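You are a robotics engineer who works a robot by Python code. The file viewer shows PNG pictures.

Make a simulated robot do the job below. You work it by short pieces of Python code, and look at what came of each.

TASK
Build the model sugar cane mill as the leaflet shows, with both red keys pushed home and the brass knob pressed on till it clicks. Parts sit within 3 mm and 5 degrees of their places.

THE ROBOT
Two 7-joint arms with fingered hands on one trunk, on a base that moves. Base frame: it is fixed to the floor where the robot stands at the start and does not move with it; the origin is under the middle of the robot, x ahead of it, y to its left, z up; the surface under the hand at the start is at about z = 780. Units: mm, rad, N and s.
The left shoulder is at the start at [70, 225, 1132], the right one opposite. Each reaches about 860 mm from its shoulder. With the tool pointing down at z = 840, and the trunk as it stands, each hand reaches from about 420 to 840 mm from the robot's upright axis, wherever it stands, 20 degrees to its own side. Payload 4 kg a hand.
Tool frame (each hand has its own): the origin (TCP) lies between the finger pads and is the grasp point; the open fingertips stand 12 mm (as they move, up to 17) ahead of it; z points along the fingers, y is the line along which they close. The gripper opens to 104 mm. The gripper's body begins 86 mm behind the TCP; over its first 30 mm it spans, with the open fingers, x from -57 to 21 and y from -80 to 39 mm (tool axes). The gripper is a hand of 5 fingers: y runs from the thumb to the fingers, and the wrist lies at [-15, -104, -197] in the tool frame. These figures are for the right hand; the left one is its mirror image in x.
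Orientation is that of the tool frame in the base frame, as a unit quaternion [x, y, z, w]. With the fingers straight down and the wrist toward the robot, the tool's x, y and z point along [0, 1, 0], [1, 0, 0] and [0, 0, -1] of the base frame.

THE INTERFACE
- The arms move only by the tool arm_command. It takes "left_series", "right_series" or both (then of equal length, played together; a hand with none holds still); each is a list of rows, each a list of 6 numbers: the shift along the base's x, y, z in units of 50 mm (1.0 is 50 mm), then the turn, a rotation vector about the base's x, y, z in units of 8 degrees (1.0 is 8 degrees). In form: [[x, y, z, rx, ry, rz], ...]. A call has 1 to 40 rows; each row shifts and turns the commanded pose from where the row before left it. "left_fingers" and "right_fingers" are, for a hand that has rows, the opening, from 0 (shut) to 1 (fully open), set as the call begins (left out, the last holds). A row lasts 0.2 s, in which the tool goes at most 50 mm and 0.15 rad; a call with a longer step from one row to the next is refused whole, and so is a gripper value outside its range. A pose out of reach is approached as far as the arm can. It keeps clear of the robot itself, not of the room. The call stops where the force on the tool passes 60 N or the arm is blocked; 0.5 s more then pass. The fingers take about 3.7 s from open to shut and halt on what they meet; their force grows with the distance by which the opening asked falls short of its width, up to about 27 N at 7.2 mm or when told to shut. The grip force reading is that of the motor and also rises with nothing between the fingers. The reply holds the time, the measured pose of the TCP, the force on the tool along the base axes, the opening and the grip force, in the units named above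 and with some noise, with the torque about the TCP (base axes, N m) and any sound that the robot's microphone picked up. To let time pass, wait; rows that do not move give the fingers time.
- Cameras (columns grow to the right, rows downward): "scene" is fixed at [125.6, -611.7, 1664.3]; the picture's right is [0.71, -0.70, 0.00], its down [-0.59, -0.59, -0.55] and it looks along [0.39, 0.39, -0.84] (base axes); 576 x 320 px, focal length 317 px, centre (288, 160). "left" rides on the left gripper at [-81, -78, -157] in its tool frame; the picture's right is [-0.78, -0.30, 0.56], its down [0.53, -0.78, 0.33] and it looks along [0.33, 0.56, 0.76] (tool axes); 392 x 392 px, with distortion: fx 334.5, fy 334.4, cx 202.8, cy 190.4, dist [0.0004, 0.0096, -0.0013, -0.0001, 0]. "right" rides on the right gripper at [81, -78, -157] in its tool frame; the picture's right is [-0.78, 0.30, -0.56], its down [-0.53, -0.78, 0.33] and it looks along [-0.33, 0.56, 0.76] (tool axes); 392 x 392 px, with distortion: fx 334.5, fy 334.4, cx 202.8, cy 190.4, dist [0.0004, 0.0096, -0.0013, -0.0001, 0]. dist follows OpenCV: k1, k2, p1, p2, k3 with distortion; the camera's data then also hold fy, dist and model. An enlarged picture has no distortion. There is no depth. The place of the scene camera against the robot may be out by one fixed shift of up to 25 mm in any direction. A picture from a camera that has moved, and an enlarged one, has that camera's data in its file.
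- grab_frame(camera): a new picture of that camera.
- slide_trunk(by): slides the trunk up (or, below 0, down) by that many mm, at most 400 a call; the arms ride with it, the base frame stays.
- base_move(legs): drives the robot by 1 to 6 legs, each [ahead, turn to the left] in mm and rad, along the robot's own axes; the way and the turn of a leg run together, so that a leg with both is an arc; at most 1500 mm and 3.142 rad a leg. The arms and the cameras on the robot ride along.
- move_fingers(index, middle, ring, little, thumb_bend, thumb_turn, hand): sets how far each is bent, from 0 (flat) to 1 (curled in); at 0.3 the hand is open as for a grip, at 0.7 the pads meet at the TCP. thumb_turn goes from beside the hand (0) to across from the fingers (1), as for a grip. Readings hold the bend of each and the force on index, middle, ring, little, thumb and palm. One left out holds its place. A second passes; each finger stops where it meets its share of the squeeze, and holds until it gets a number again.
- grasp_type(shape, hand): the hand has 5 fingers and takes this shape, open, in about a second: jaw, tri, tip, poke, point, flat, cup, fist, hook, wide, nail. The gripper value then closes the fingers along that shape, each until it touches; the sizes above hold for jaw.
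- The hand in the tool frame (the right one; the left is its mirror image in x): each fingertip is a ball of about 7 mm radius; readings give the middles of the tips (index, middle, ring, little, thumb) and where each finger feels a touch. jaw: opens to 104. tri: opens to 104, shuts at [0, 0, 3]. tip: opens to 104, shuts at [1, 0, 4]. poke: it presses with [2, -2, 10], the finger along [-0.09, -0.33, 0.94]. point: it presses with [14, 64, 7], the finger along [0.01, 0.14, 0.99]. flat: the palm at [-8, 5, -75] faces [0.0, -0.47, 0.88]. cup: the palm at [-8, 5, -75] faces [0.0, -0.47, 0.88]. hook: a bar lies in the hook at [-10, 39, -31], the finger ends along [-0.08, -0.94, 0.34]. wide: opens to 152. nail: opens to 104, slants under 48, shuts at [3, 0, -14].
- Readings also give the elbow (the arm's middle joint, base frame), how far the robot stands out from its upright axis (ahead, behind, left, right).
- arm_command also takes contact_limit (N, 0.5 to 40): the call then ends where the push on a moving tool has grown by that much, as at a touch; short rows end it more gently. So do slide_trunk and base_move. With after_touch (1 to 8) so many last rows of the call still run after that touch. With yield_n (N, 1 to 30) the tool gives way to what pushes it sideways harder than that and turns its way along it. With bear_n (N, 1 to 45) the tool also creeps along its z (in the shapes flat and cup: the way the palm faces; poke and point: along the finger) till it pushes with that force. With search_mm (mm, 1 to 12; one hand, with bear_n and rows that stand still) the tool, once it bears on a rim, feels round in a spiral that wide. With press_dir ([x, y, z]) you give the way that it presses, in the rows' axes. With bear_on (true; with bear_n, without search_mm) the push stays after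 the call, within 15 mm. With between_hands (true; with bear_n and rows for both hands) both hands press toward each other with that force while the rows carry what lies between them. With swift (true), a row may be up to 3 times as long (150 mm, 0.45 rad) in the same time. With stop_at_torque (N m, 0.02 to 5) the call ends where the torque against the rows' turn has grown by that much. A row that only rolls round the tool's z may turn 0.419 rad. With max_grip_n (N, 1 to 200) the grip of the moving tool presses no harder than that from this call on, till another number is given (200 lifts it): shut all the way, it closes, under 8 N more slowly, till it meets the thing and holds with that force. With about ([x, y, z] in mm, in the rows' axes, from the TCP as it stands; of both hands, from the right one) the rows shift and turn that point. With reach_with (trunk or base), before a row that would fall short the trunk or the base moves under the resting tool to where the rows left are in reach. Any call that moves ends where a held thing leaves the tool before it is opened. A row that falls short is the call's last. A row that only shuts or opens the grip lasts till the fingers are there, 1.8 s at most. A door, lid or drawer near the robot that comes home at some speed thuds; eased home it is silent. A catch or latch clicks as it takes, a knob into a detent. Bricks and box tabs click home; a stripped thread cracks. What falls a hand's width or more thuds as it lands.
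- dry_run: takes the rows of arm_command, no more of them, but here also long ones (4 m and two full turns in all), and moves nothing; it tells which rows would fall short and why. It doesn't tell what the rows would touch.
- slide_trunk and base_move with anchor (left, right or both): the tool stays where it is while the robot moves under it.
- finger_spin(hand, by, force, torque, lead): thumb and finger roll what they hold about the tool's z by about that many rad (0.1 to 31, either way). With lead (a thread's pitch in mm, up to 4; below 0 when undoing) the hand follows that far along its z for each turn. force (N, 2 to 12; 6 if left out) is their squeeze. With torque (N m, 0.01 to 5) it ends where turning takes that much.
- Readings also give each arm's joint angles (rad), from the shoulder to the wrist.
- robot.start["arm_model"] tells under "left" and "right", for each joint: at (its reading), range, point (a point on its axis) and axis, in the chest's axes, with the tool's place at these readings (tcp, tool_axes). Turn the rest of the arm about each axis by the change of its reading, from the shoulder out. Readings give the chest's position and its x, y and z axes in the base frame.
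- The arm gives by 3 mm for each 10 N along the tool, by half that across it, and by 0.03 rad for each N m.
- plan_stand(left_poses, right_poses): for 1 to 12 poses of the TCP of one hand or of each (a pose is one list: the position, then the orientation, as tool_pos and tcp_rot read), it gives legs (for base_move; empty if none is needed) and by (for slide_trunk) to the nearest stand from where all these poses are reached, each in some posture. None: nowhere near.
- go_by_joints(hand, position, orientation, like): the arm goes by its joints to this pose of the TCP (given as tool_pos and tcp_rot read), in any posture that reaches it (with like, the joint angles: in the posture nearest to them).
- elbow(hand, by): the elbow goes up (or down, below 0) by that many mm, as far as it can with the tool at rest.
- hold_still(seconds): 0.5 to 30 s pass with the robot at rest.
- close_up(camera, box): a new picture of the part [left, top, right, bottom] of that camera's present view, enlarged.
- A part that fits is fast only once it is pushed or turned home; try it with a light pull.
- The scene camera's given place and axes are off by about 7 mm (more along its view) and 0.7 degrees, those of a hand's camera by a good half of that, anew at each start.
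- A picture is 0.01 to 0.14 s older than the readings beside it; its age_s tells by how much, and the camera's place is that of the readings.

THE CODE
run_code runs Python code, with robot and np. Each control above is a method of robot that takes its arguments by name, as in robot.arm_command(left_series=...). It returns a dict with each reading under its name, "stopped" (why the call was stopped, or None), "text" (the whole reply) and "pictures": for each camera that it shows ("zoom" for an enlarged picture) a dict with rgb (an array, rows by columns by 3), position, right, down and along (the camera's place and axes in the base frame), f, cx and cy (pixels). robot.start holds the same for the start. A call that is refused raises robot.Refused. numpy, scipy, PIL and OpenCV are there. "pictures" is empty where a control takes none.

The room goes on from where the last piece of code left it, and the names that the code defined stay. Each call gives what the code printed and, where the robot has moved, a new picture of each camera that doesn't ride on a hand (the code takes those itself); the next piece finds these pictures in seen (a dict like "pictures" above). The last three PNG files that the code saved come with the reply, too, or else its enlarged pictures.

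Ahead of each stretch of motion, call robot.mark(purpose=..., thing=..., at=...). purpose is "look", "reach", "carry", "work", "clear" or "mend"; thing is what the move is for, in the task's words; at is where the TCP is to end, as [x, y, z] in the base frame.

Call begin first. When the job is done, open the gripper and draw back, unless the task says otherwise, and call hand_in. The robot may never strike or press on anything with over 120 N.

Request:
begin()

```text
The code runs in /workdir/runs/start0.
clock: 0.0
left_tool_pos: [605.0, -48.1, 1122.5]
left_tcp_rot: [0.707, 0.707, -0.001, 0.0]
left_contact_force: [-0.2, -0.5, -0.1]
left_torque: [-0.01, -0.03, -0.05]
left_grip_width: 103.8
left_grasp_force: 0.0
left_shape: jaw
left_bend: [0.3, 0.3, 0.3, 0.3, 0.3, 0.97]
left_finger forces: [0.0, 0.1, 0.0, 0.1, 0.0, 0.0]
left_fingertips: [[-6.0, 58.2, 3.2], [10.6, 59.2, 4.6], [28.1, 60.2, 0.2], [42.7, 56.5, -18.5], [-0.4, -58.7, 1.9]]
left_joint angles: [1.913, 0.119, -1.466, 1.295, -1.88, 1.553, -1.977]
left_elbow: [378.8, 246.7, 1246.0]
right_tool_pos: [343.0, -506.8, 1093.4]
right_tcp_rot: [0.707, 0.708, 0.0, 0.0]
right_contact_force: [-0.7, -0.6, -0.6]
right_torque: [-0.01, -0.02, 0.01]
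right_grip_width: 103.6
right_grasp_force: 0.1
right_shape: jaw
right_bend: [0.3, 0.3, 0.3, 0.3, 0.3, 0.97]
right_finger forces: [0.1, 0.1, 0.1, 0.0, 0.0, 0.1]
right_fingertips: [[6.9, 58.3, 2.7], [-10.4, 59.0, 3.5], [-27.6, 59.6, -0.8], [-42.6, 56.5, -18.3], [-0.8, -59.0, 2.3]]
right_joint angles: [-0.087, 1.206, 1.049, 2.018, 1.438, -1.936, 0.134]
right_elbow: [70.3, -540.0, 1031.3]
trunk travel left (down, up): [-627.0, 313.0]
robot x, y, heading: [0.3, -2.3, 0.0]
stands out: [680.0, 270.0, 311.0, 601.0]
chest position: [0.6, -0.2, 1132.4]
chest axes: [[1.0, 0.0, -0.0002], [0.0, 1.0, 0.0002], [0.0002, -0.0002, 1.0]]
at 0 s; pictures: scene
```

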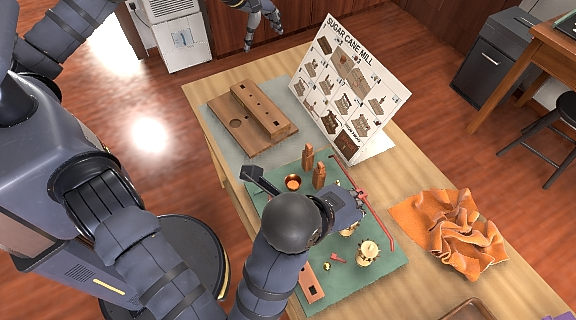

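```python
from PIL import Image
import os
print(robot.start.keys())
print(robot.start['arm_model'])
def save(p,name,scale=1):
    im=Image.fromarray(p['rgb'].astype(np.uint8))
    if scale!=1: im=im.resize((int(im.width*scale),int(im.height*scale)),Image.LANCZOS)
    im.save(name)
r=robot.close_up(camera='scene',box=[280,5,420,170])
p=r['pictures']['zoom']
print(r['text']);print({k:v for k,v in p.items() if k!='rgb'},p['rgb'].shape)
save(p,'leaf.png')
for c in ['left','right']:
    r=robot.grab_frame(camera=c)
    p=r['pictures'][c]
    print({k:v for k,v in p.items() if k!='rgb'},p['rgb'].shape)
    save(p,c+'.png',2)
```

```text
dict_keys(['stopped', 'text', 'clock', 'left_tool_pos', 'left_tcp_rot', 'left_contact_force', 'left_torque', 'left_grip_width', 'left_grasp_force', 'left_shape', 'left_bend', 'left_finger forces', 'left_fingertips', 'left_joint angles', 'left_elbow', 'right_tool_pos', 'right_tcp_rot', 'right_contact_force', 'right_torque', 'right_grip_width', 'right_grasp_force', 'right_shape', 'right_bend', 'right_finger forces', 'right_fingertips', 'right_joint angles', 'right_elbow', 'trunk travel left (down, up)', 'robot x, y, heading', 'stands out', 'chest position', 'chest axes', 'pictures', 'arm_model'])
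{'left': {'at': [1.91236, 0.11938, -1.46538, 1.29556, -1.87972, 1.55282, -1.97833], 'range': [[-1.15192, 2.96706], [-0.40143, 2.56563], [-2.56563, 2.56563], [0.03491, 2.51327], [-2.86234, 2.86234], [-2.00713, 2.00713], [-3.00197, 3.00197]], 'point': [[69.8, 155.2, 0.0], [69.8, 225.2, 0.0], [162.4, 237.0, 33.0], [380.1, 244.8, 112.6], [430.2, 161.5, 140.5], [499.2, -32.0, 187.7], [532.3, -32.0, 143.8]], 'axis': [[0.0, -1.0, 0.0002], [-0.3351, 0.0002, 0.9422], [-0.9355, -0.1192, -0.3327], [0.345, -0.1046, -0.9327], [-0.3277, 0.9178, -0.2242], [0.733, 0.3967, 0.5526], [-0.6019, -0.0003, 0.7986]], 'slides': [False, False, False, False, False, False, False], 'tcp': [603.7, -47.0, -9.5], 'tool_axes': [[-0.0005, 1.0, 0.0], [1.0, 0.0005, 0.0001], [0.0001, 0.0, -1.0]]}, 'right': {'at': [-0.08674, 1.20637, 1.04894, 2.01708, 1.43885, -1.93574, 0.13387], 'range': [[-1.15192, 2.96706], [-0.40143, 2.56563], [-2.56563, 2.56563], [0.03491, 2.51327], [-2.86234, 2.86234], [-2.00713, 2.00713], [-3.00197, 3.00197]], 'point': [[69.8, -154.8, 0.1], [69.8, -224.8, 0.1], [66.8, -317.3, -35.0], [71.0, -539.3, -101.7], [127.3, -546.4, -18.0], [237.9, -520.2, 159.6], [271.0, -520.2, 115.7]], 'axis': [[0.0, -1.0, 0.0002], [-0.9963, 0.0, 0.0864], [-0.0308, -0.9344, -0.3549], [-0.8234, -0.1775, 0.5389], [0.5244, 0.1246, 0.8423], [0.1065, -0.9911, 0.0803], [0.602, 0.0, -0.7985]], 'slides': [False, False, False, False, False, False, False], 'tcp': [342.4, -505.2, -37.6], 'tool_axes': [[0.0, 1.0, 0.0], [1.0, 0.0, 0.0002], [0.0002, 0.0, -1.0]]}}
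1.94 times; it has an f, cx and cy of its own
{'position': array([ 125.6, -611.7, 1664.3]), 'right': array([ 0.7106, -0.7036,  0.    ]), 'down': array([-0.5881, -0.5938, -0.5491]), 'along': array([ 0.3864,  0.3902, -0.8357]), 'f': 614.2, 'cx': 167.8, 'cy': 300.6, 'age_s': 0.099} (320, 576, 3)
{'position': array([ 526.9, -129.5, 1276.6]), 'right': array([-0.2949, -0.776 , -0.5574]), 'down': array([-0.7779,  0.5337, -0.3317]), 'along': array([ 0.5549,  0.3358, -0.7611]), 'f': 334.5, 'cx': 202.8, 'cy': 190.4, 'fy': 334.4, 'dist': array([ 0.0004,  0.0096, -0.0013, -0.0001,  0.    ]), 'model': 'radial', 'age_s': 0.038} (392, 392, 3)
{'position': array([ 264.4, -424.4, 1250. ]), 'right': array([ 0.2963, -0.7759,  0.5568]), 'down': array([-0.7757, -0.5357, -0.3337]), 'along': array([ 0.5572, -0.333 , -0.7606]), 'f': 334.5, 'cx': 202.8, 'cy': 190.4, 'fy': 334.4, 'dist': array([ 0.0004,  0.0096, -0.0013, -0.0001,  0.    ]), 'model': 'radial', 'age_s': 0.035} (392, 392, 3)
at 0 s; pictures: leaf.png, left.png, right.png
```

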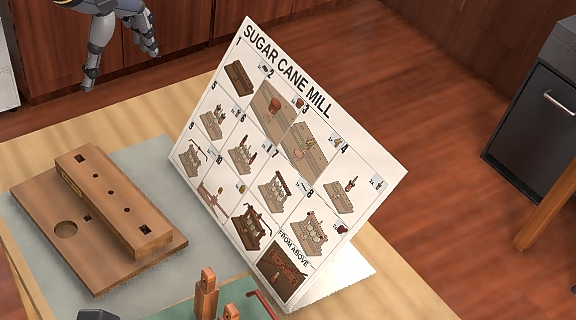

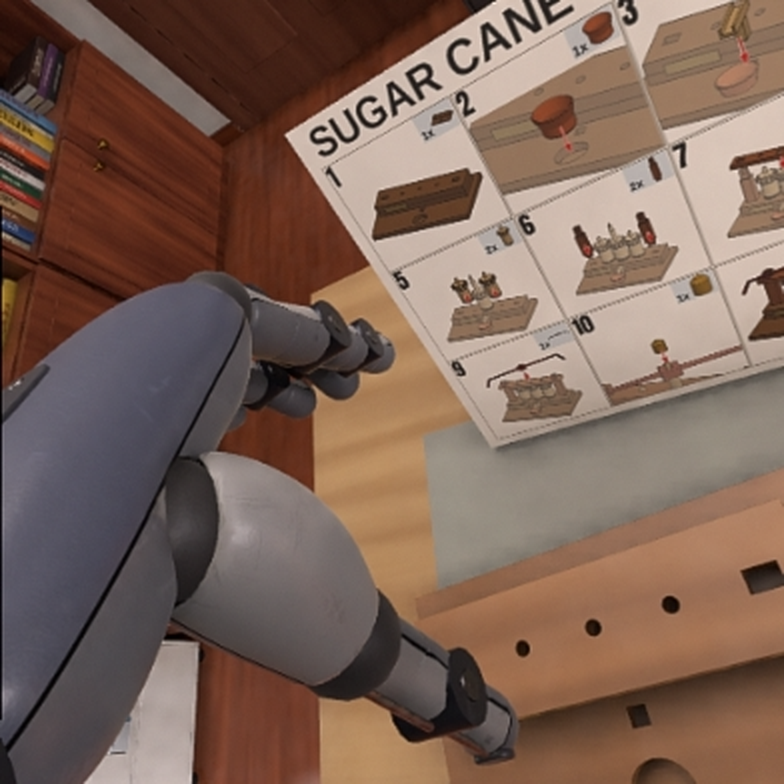

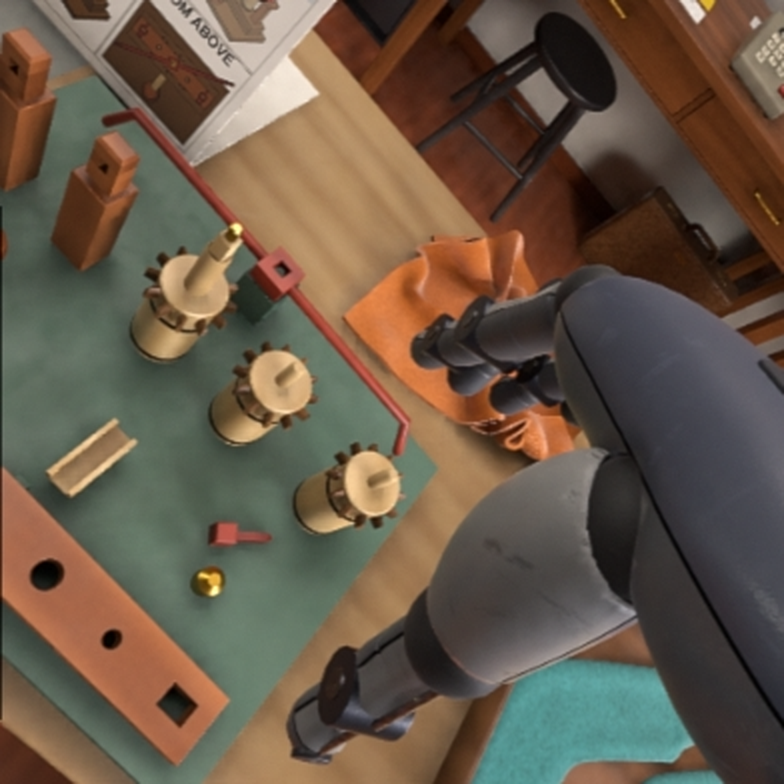

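```python
import cv2
def zoom(cam,box,name=None,scale=2):
    r=robot.close_up(camera=cam,box=[int(b) for b in box])
    p=r['pictures']['zoom']
    if name: save(p,name,scale)
    return p
S0=robot.grab_frame(camera='scene')['pictures']['scene']
L0=robot.grab_frame(camera='left')['pictures']['left']
R0=robot.grab_frame(camera='right')['pictures']['right']
a=zoom('left',[220,0,340,110],'a.png');print(a['rgb'].shape,a['f'])
b=zoom('left',[300,0,392,92],'b.png')
c=zoom('left',[190,105,290,225],'c.png')
```

```text
(392, 392, 3) 1093.3
at 0 s; pictures: a.png, b.png, c.png
```

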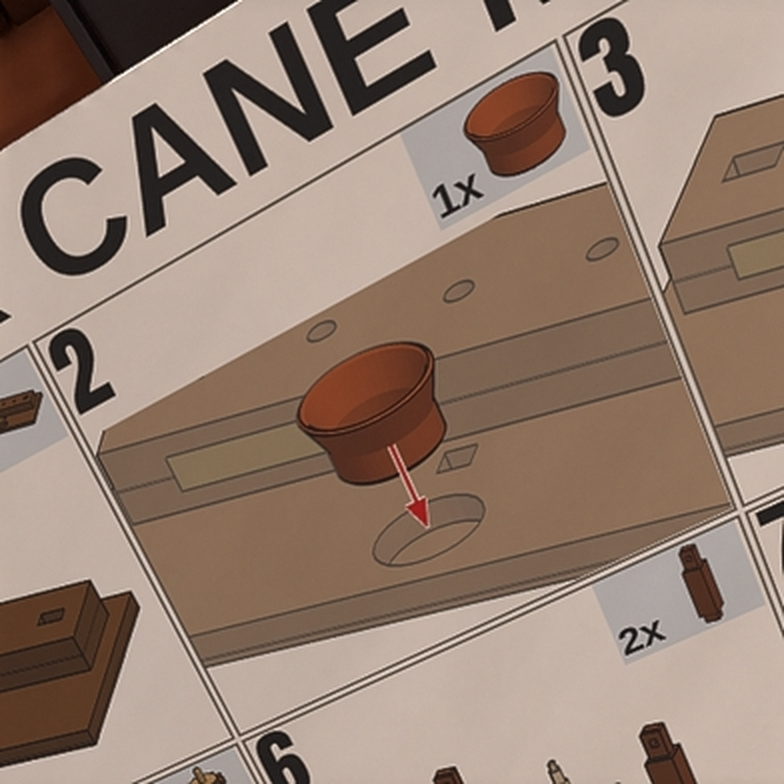

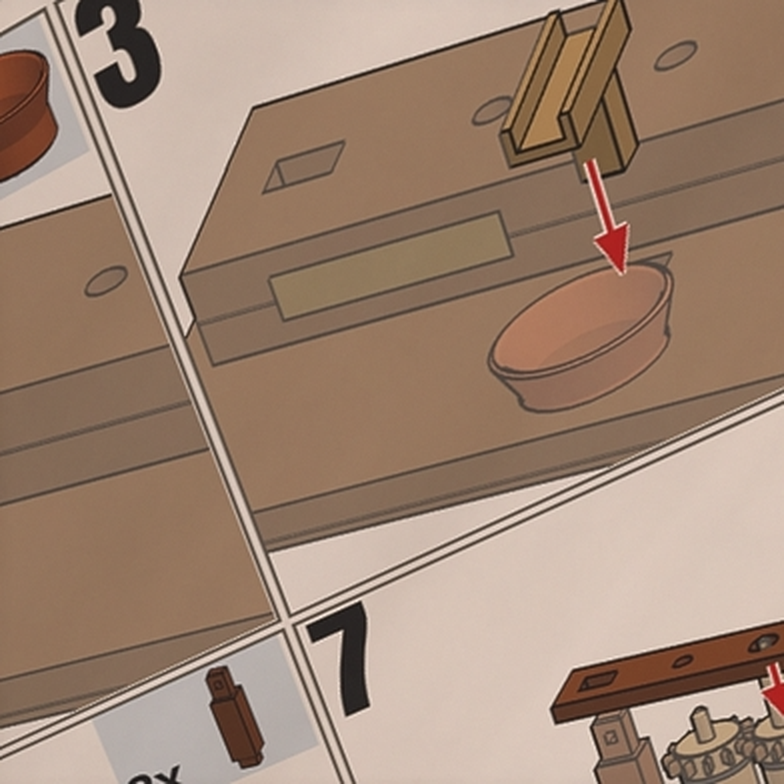

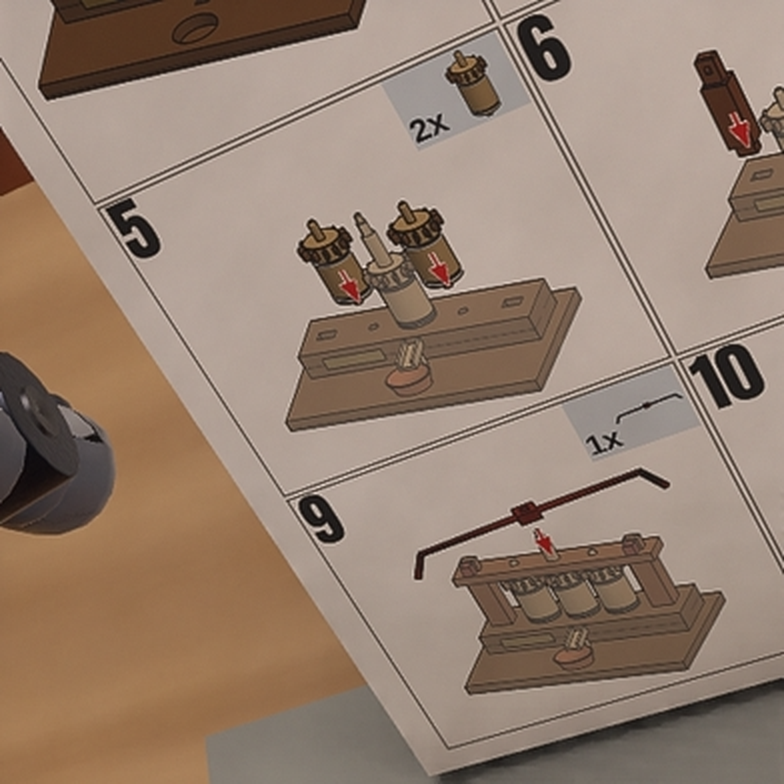

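```python
a=zoom('left',[275,85,345,155],'a.png')
b=zoom('left',[295,130,375,210],'b.png')
c=zoom('left',[235,160,300,225],'c.png')
```

```text
at 0 s; pictures: a.png, b.png, c.png
```

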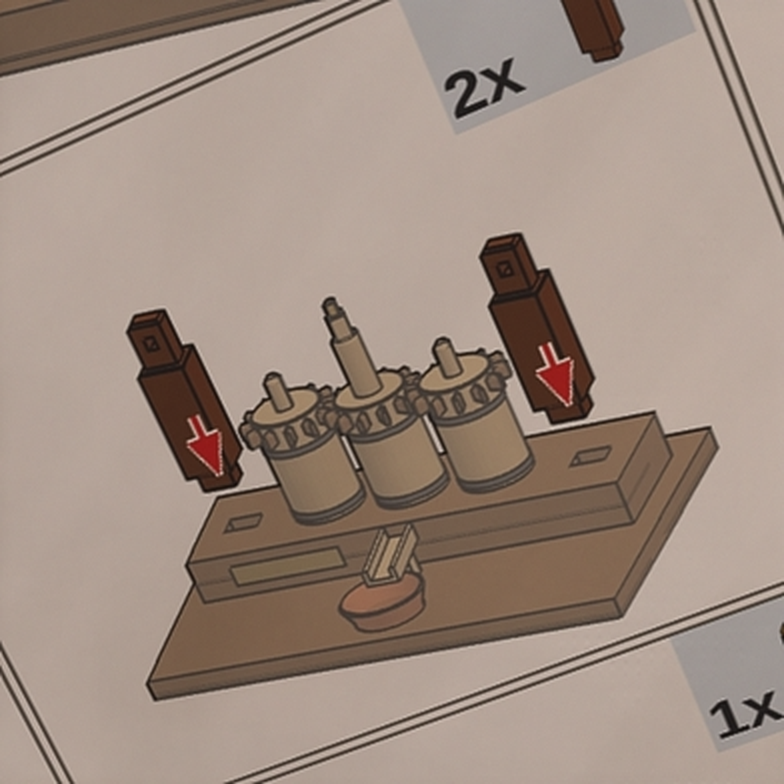

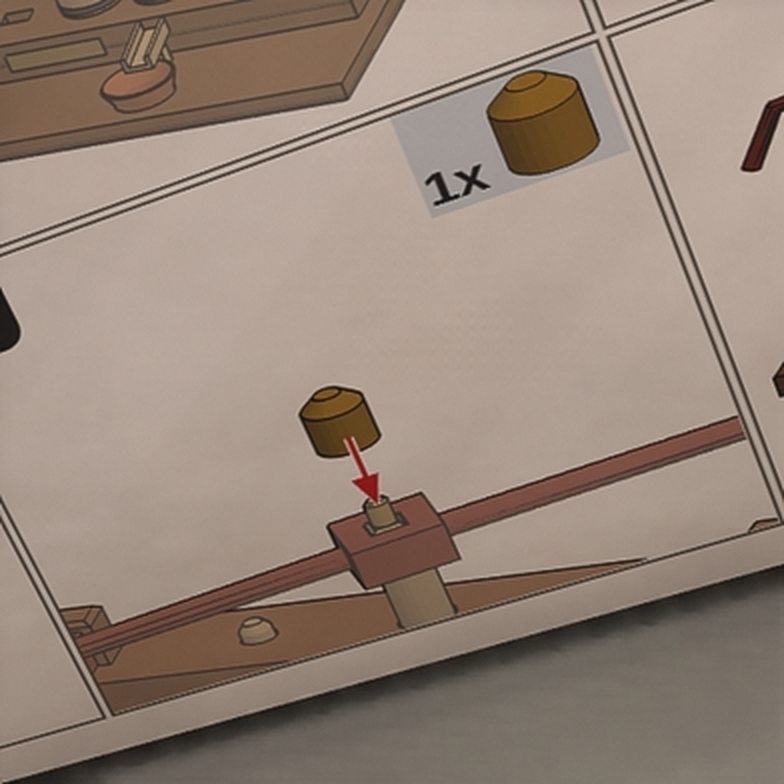

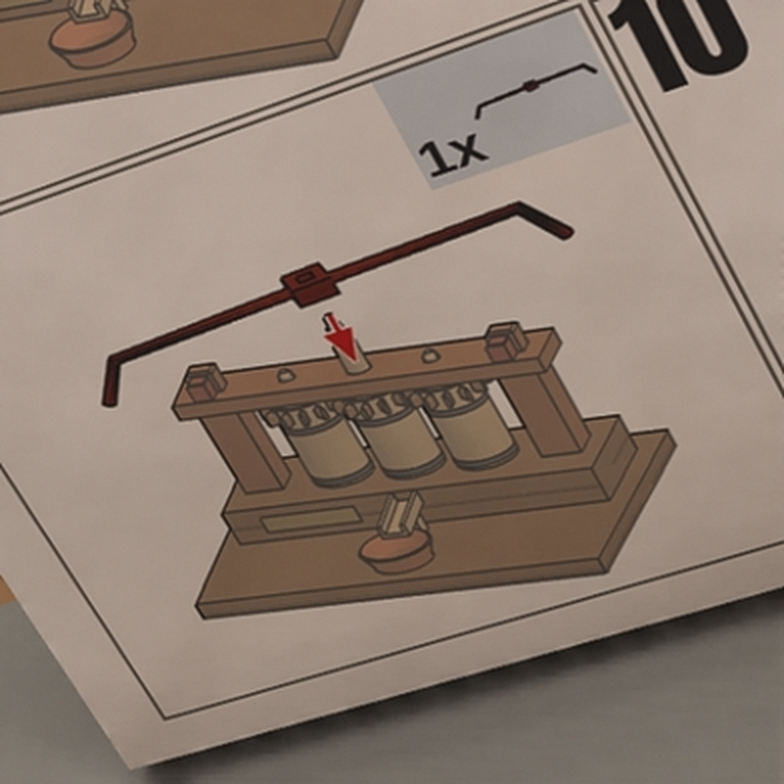

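```python
a=zoom('scene',[325,80,421,133],'a.png')
b=zoom('scene',[305,112,401,165],'b.png')
c=zoom('right',[45,0,125,80],'c.png')
```

```text
at 0 s; pictures: a.png, b.png, c.png
```

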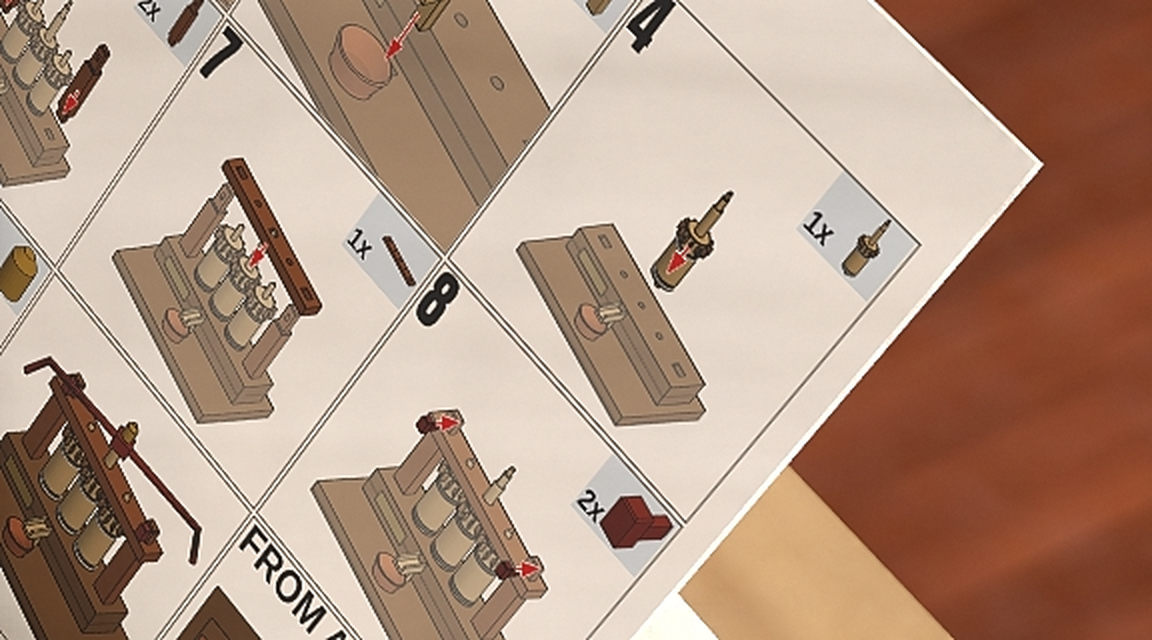

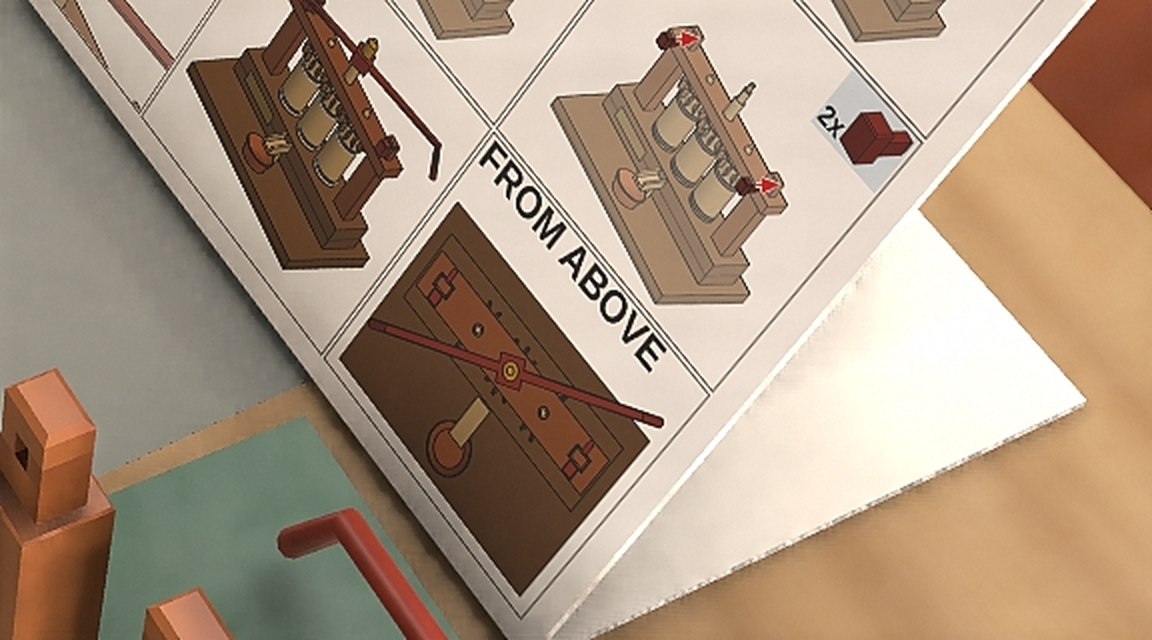

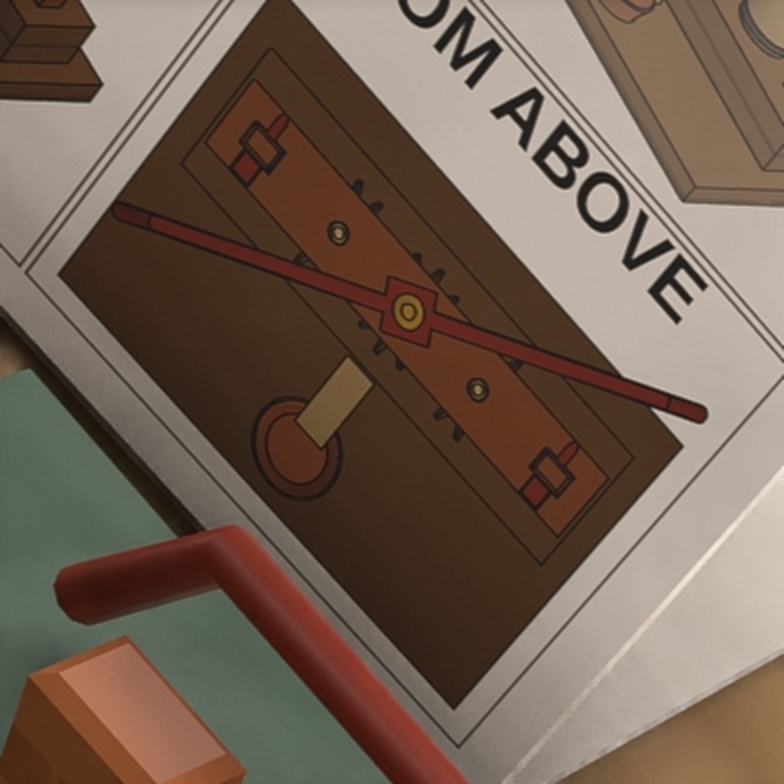

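```python
SB=zoom('scene',[190,75,334,165],'a.png')
SP=zoom('scene',[260,135,404,215],'b.png')
SQ=zoom('scene',[270,210,450,320],'c.png')
```

```text
at 0 s; pictures: a.png, b.png, c.png
```

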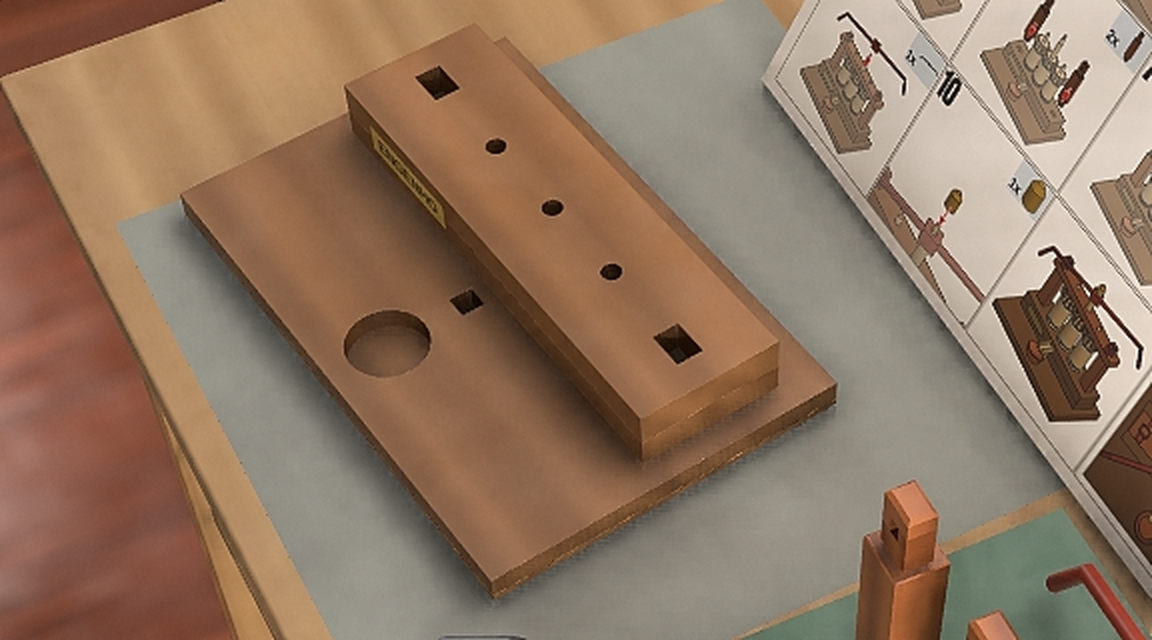

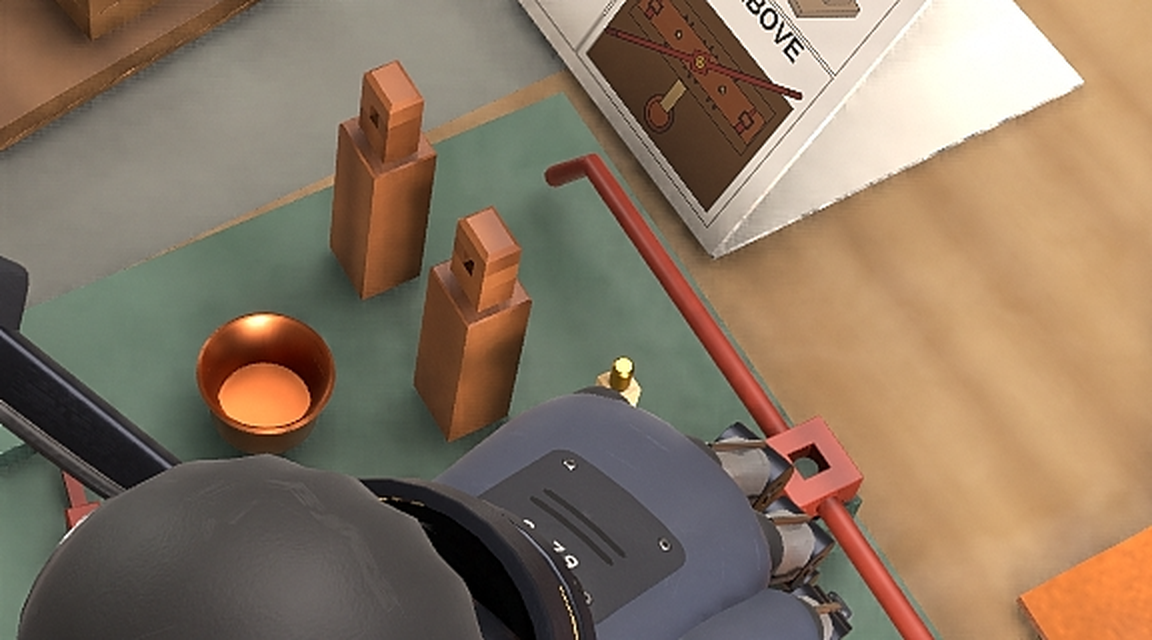

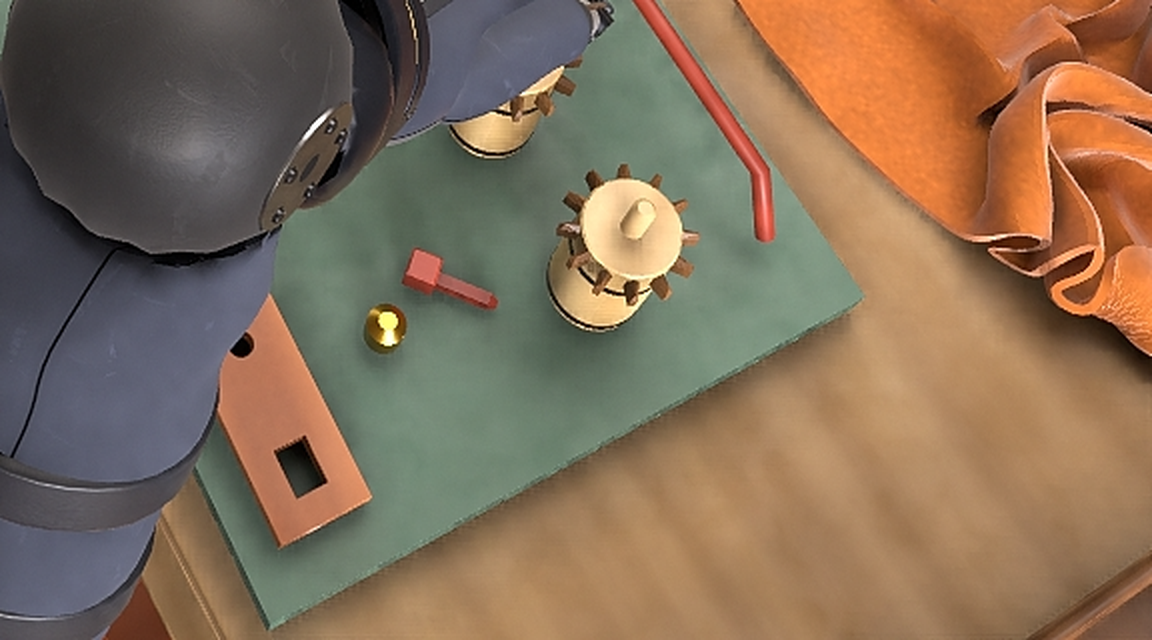

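```python
RA=zoom('right',[50,100,160,210],'a.png')
RB=zoom('right',[90,170,220,300],'b.png')
RC=zoom('right',[0,190,140,330],'c.png')
```

```text
at 0 s; pictures: a.png, b.png, c.png
```

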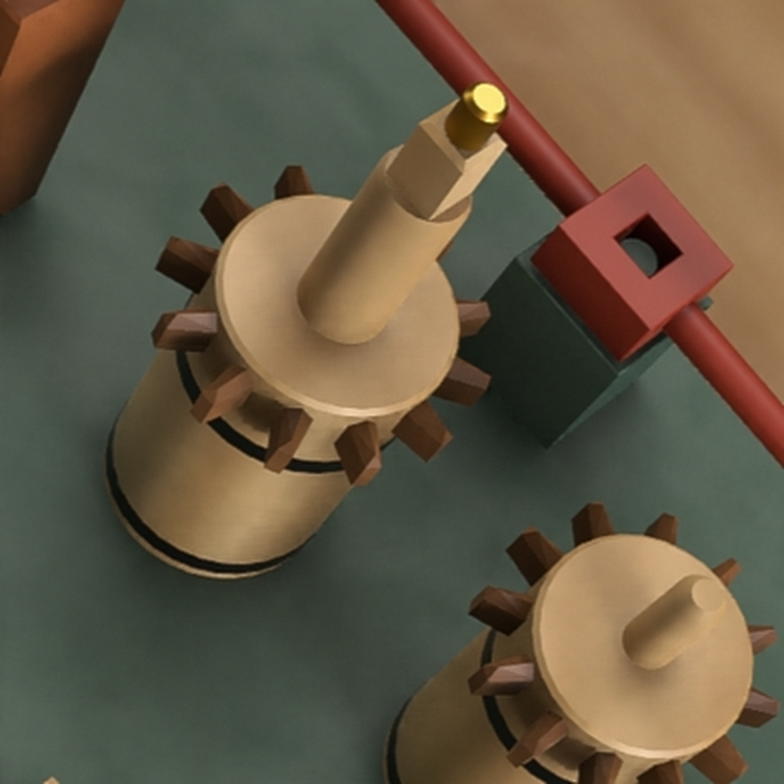

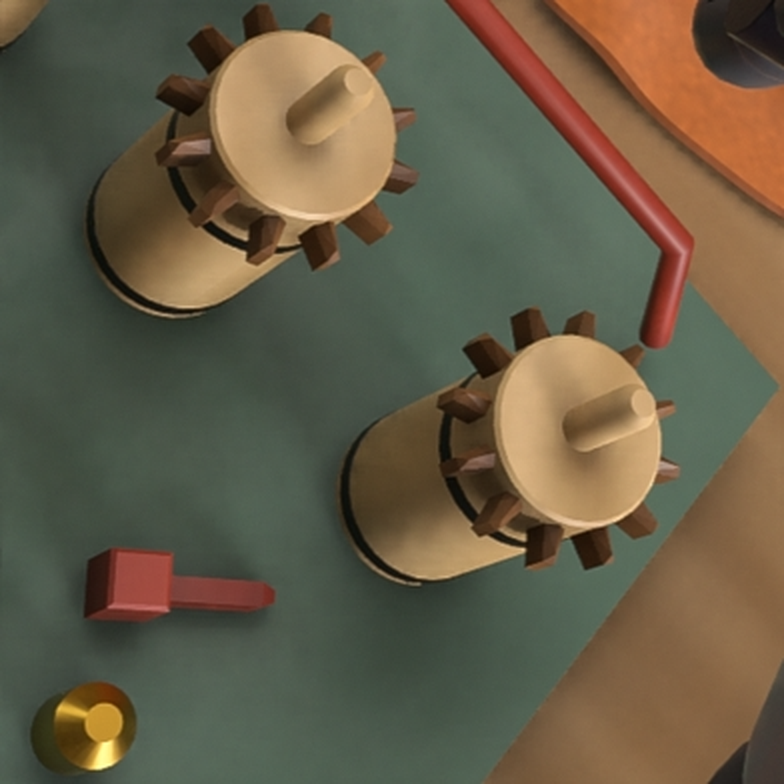

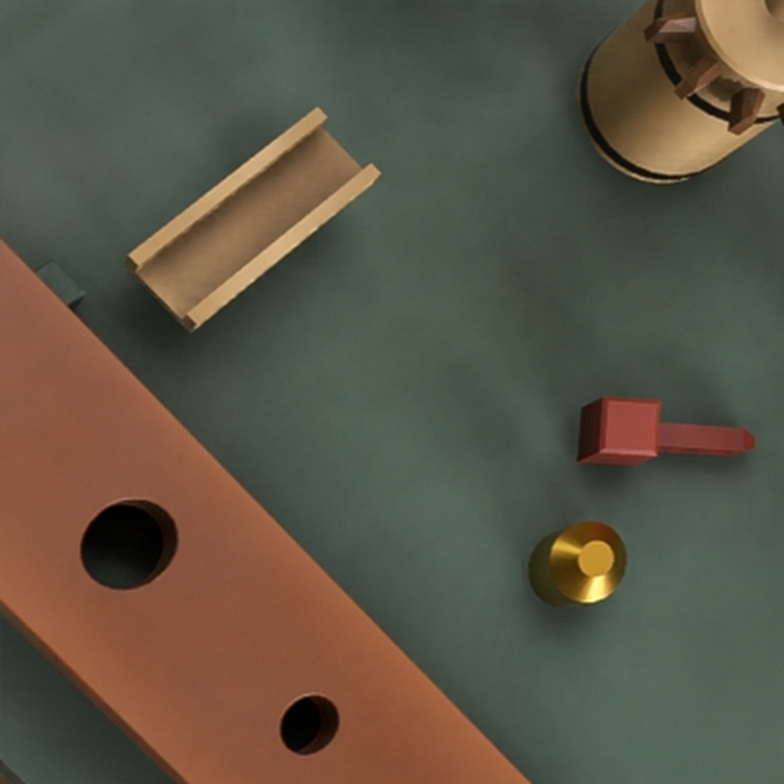

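```python
from scipy.spatial.transform import Rotation as Rot
np.set_printoptions(precision=2,suppress=True,linewidth=160)
r=robot.grab_frame(camera='right'); print(r.keys()); print(r['text'])
for i in range(5):
    p=robot.grab_frame(camera='right')['pictures']['right']; print(p['position'],p['along']*100)
for i in range(3):
    p=robot.grab_frame(camera='left')['pictures']['left']; print(p['position'],p['along']*100)
for p in (RA,RB,RC): print(p['position'],p['along']*100,p['f'],p['cx'],p['cy'])
def ray(p,u,v,s=2):
    x=(u/s-p['cx'])/p['f'];y=(v/s-p['cy'])/p.get('fy',p['f'])
    d=x*np.array(p['right'])+y*np.array(p['down'])+np.array(p['along'])
    return np.array(p['position'],float),d/np.linalg.norm(d)
def onz(p,u,v,z,s=2):
    o,d=ray(p,u,v,s);return o+d*(z-o[2])/d[2]
def tri(*rs):
    A=np.zeros((3,3));b=np.zeros(3)
    for o,d in rs:
        M=np.eye(3)-np.outer(d,d);A+=M;b+=M@o
    X=np.linalg.solve(A,b)
    return X,[round(float(np.linalg.norm(np.cross(X-o,d))),2) for o,d in rs]
def proj(p,X,s=2):
    d=np.asarray(X,float)-p['position']
    z=d@p['along']
    return np.stack([(d@p['right']/z*p['f']+p['cx'])*s,(d@p['down']/z*p.get('fy',p['f'])+p['cy'])*s],-1)
for n,a,b in [('h1',(495,146),(522,648)),('h2',(552,207),(593,627)),('h3',(611,271),(671,604)),('rR',(678,343),(762,577)),('sq',(466,301),(639,716))]:
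    print(n,tri(ray(SB,*a),ray(L0,*b)))
print('knob',tri(ray(SQ,388,321),ray(RC,595,558)))
print('roller3 tip',tri(ray(SQ,644,208),ray(RB,641,402)))
print('mid tip',tri(ray(SP,623,365),ray(RA,486,101)))
print('hub',tri(ray(SP,811,461),ray(RA,648,245)))
print('mat corner',tri(ray(SQ,862,296),ray(RB,778,381)))
print('beam hole',tri(ray(SQ,241,345),ray(RC,310,724)))
```

```text
dict_keys(['stopped', 'text', 'taken', 'pictures'])
taken
[ 264.4 -424.4 1250. ] [ 55.72 -33.3  -76.06]
[ 264.4 -424.4 1250. ] [ 55.72 -33.3  -76.06]
[ 264.4 -424.4 1250. ] [ 55.72 -33.3  -76.06]
[ 264.4 -424.4 1250. ] [ 55.72 -33.3  -76.06]
[ 264.4 -424.4 1250. ] [ 55.72 -33.3  -76.06]
[ 526.9 -129.5 1276.6] [ 55.49  33.58 -76.11]
[ 526.9 -129.5 1276.6] [ 55.49  33.58 -76.11]
[ 526.9 -129.5 1276.6] [ 55.49  33.58 -76.11]
[ 264.4 -424.4 1250. ] [ 55.72 -33.3  -76.06] 1191.3 544.0 321.6
[ 264.4 -424.4 1250. ] [ 55.72 -33.3  -76.06] 1007.6 339.8 61.4
[ 264.4 -424.4 1250. ] [ 55.72 -33.3  -76.06] 935.0 565.2 1.0
h1 (array([606.59,  54.93, 846.09]), [6.01, 6.01])
h2 (array([599.7 ,   4.84, 845.93]), [5.72, 5.72])
h3 (array([593.09, -44.63, 844.47]), [5.48, 5.48])
rR (array([586.92, -96.88, 840.71]), [4.85, 4.85])
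sq (array([548.1 ,  14.06, 809.18]), [6.75, 6.75])
knob (array([ 353.55, -528.65,  853.66]), [4.74, 4.74])
roller3 tip (array([ 437.53, -578.91,  928.15]), [1.53, 1.53])
mid tip (array([ 480.84, -426.86,  984.24]), [4.14, 4.14])
hub (array([ 550.76, -468.42,  887.06]), [2.14, 2.14])
mat corner (array([ 522.43, -667.97,  820.04]), [3.2, 3.2])
beam hole (array([ 302.81, -492.21,  852.86]), [6.57, 6.57])
at 0 s; pictures: none, as the robot has not moved
```

```python
LA=zoom('left',[195,270,317,392],'a.png')
LB=zoom('left',[282,260,392,370],'b.png')
RD=zoom('right',[0,5,135,140],'c.png')
```

```text
at 0 s; pictures: a.png, b.png, c.png
```

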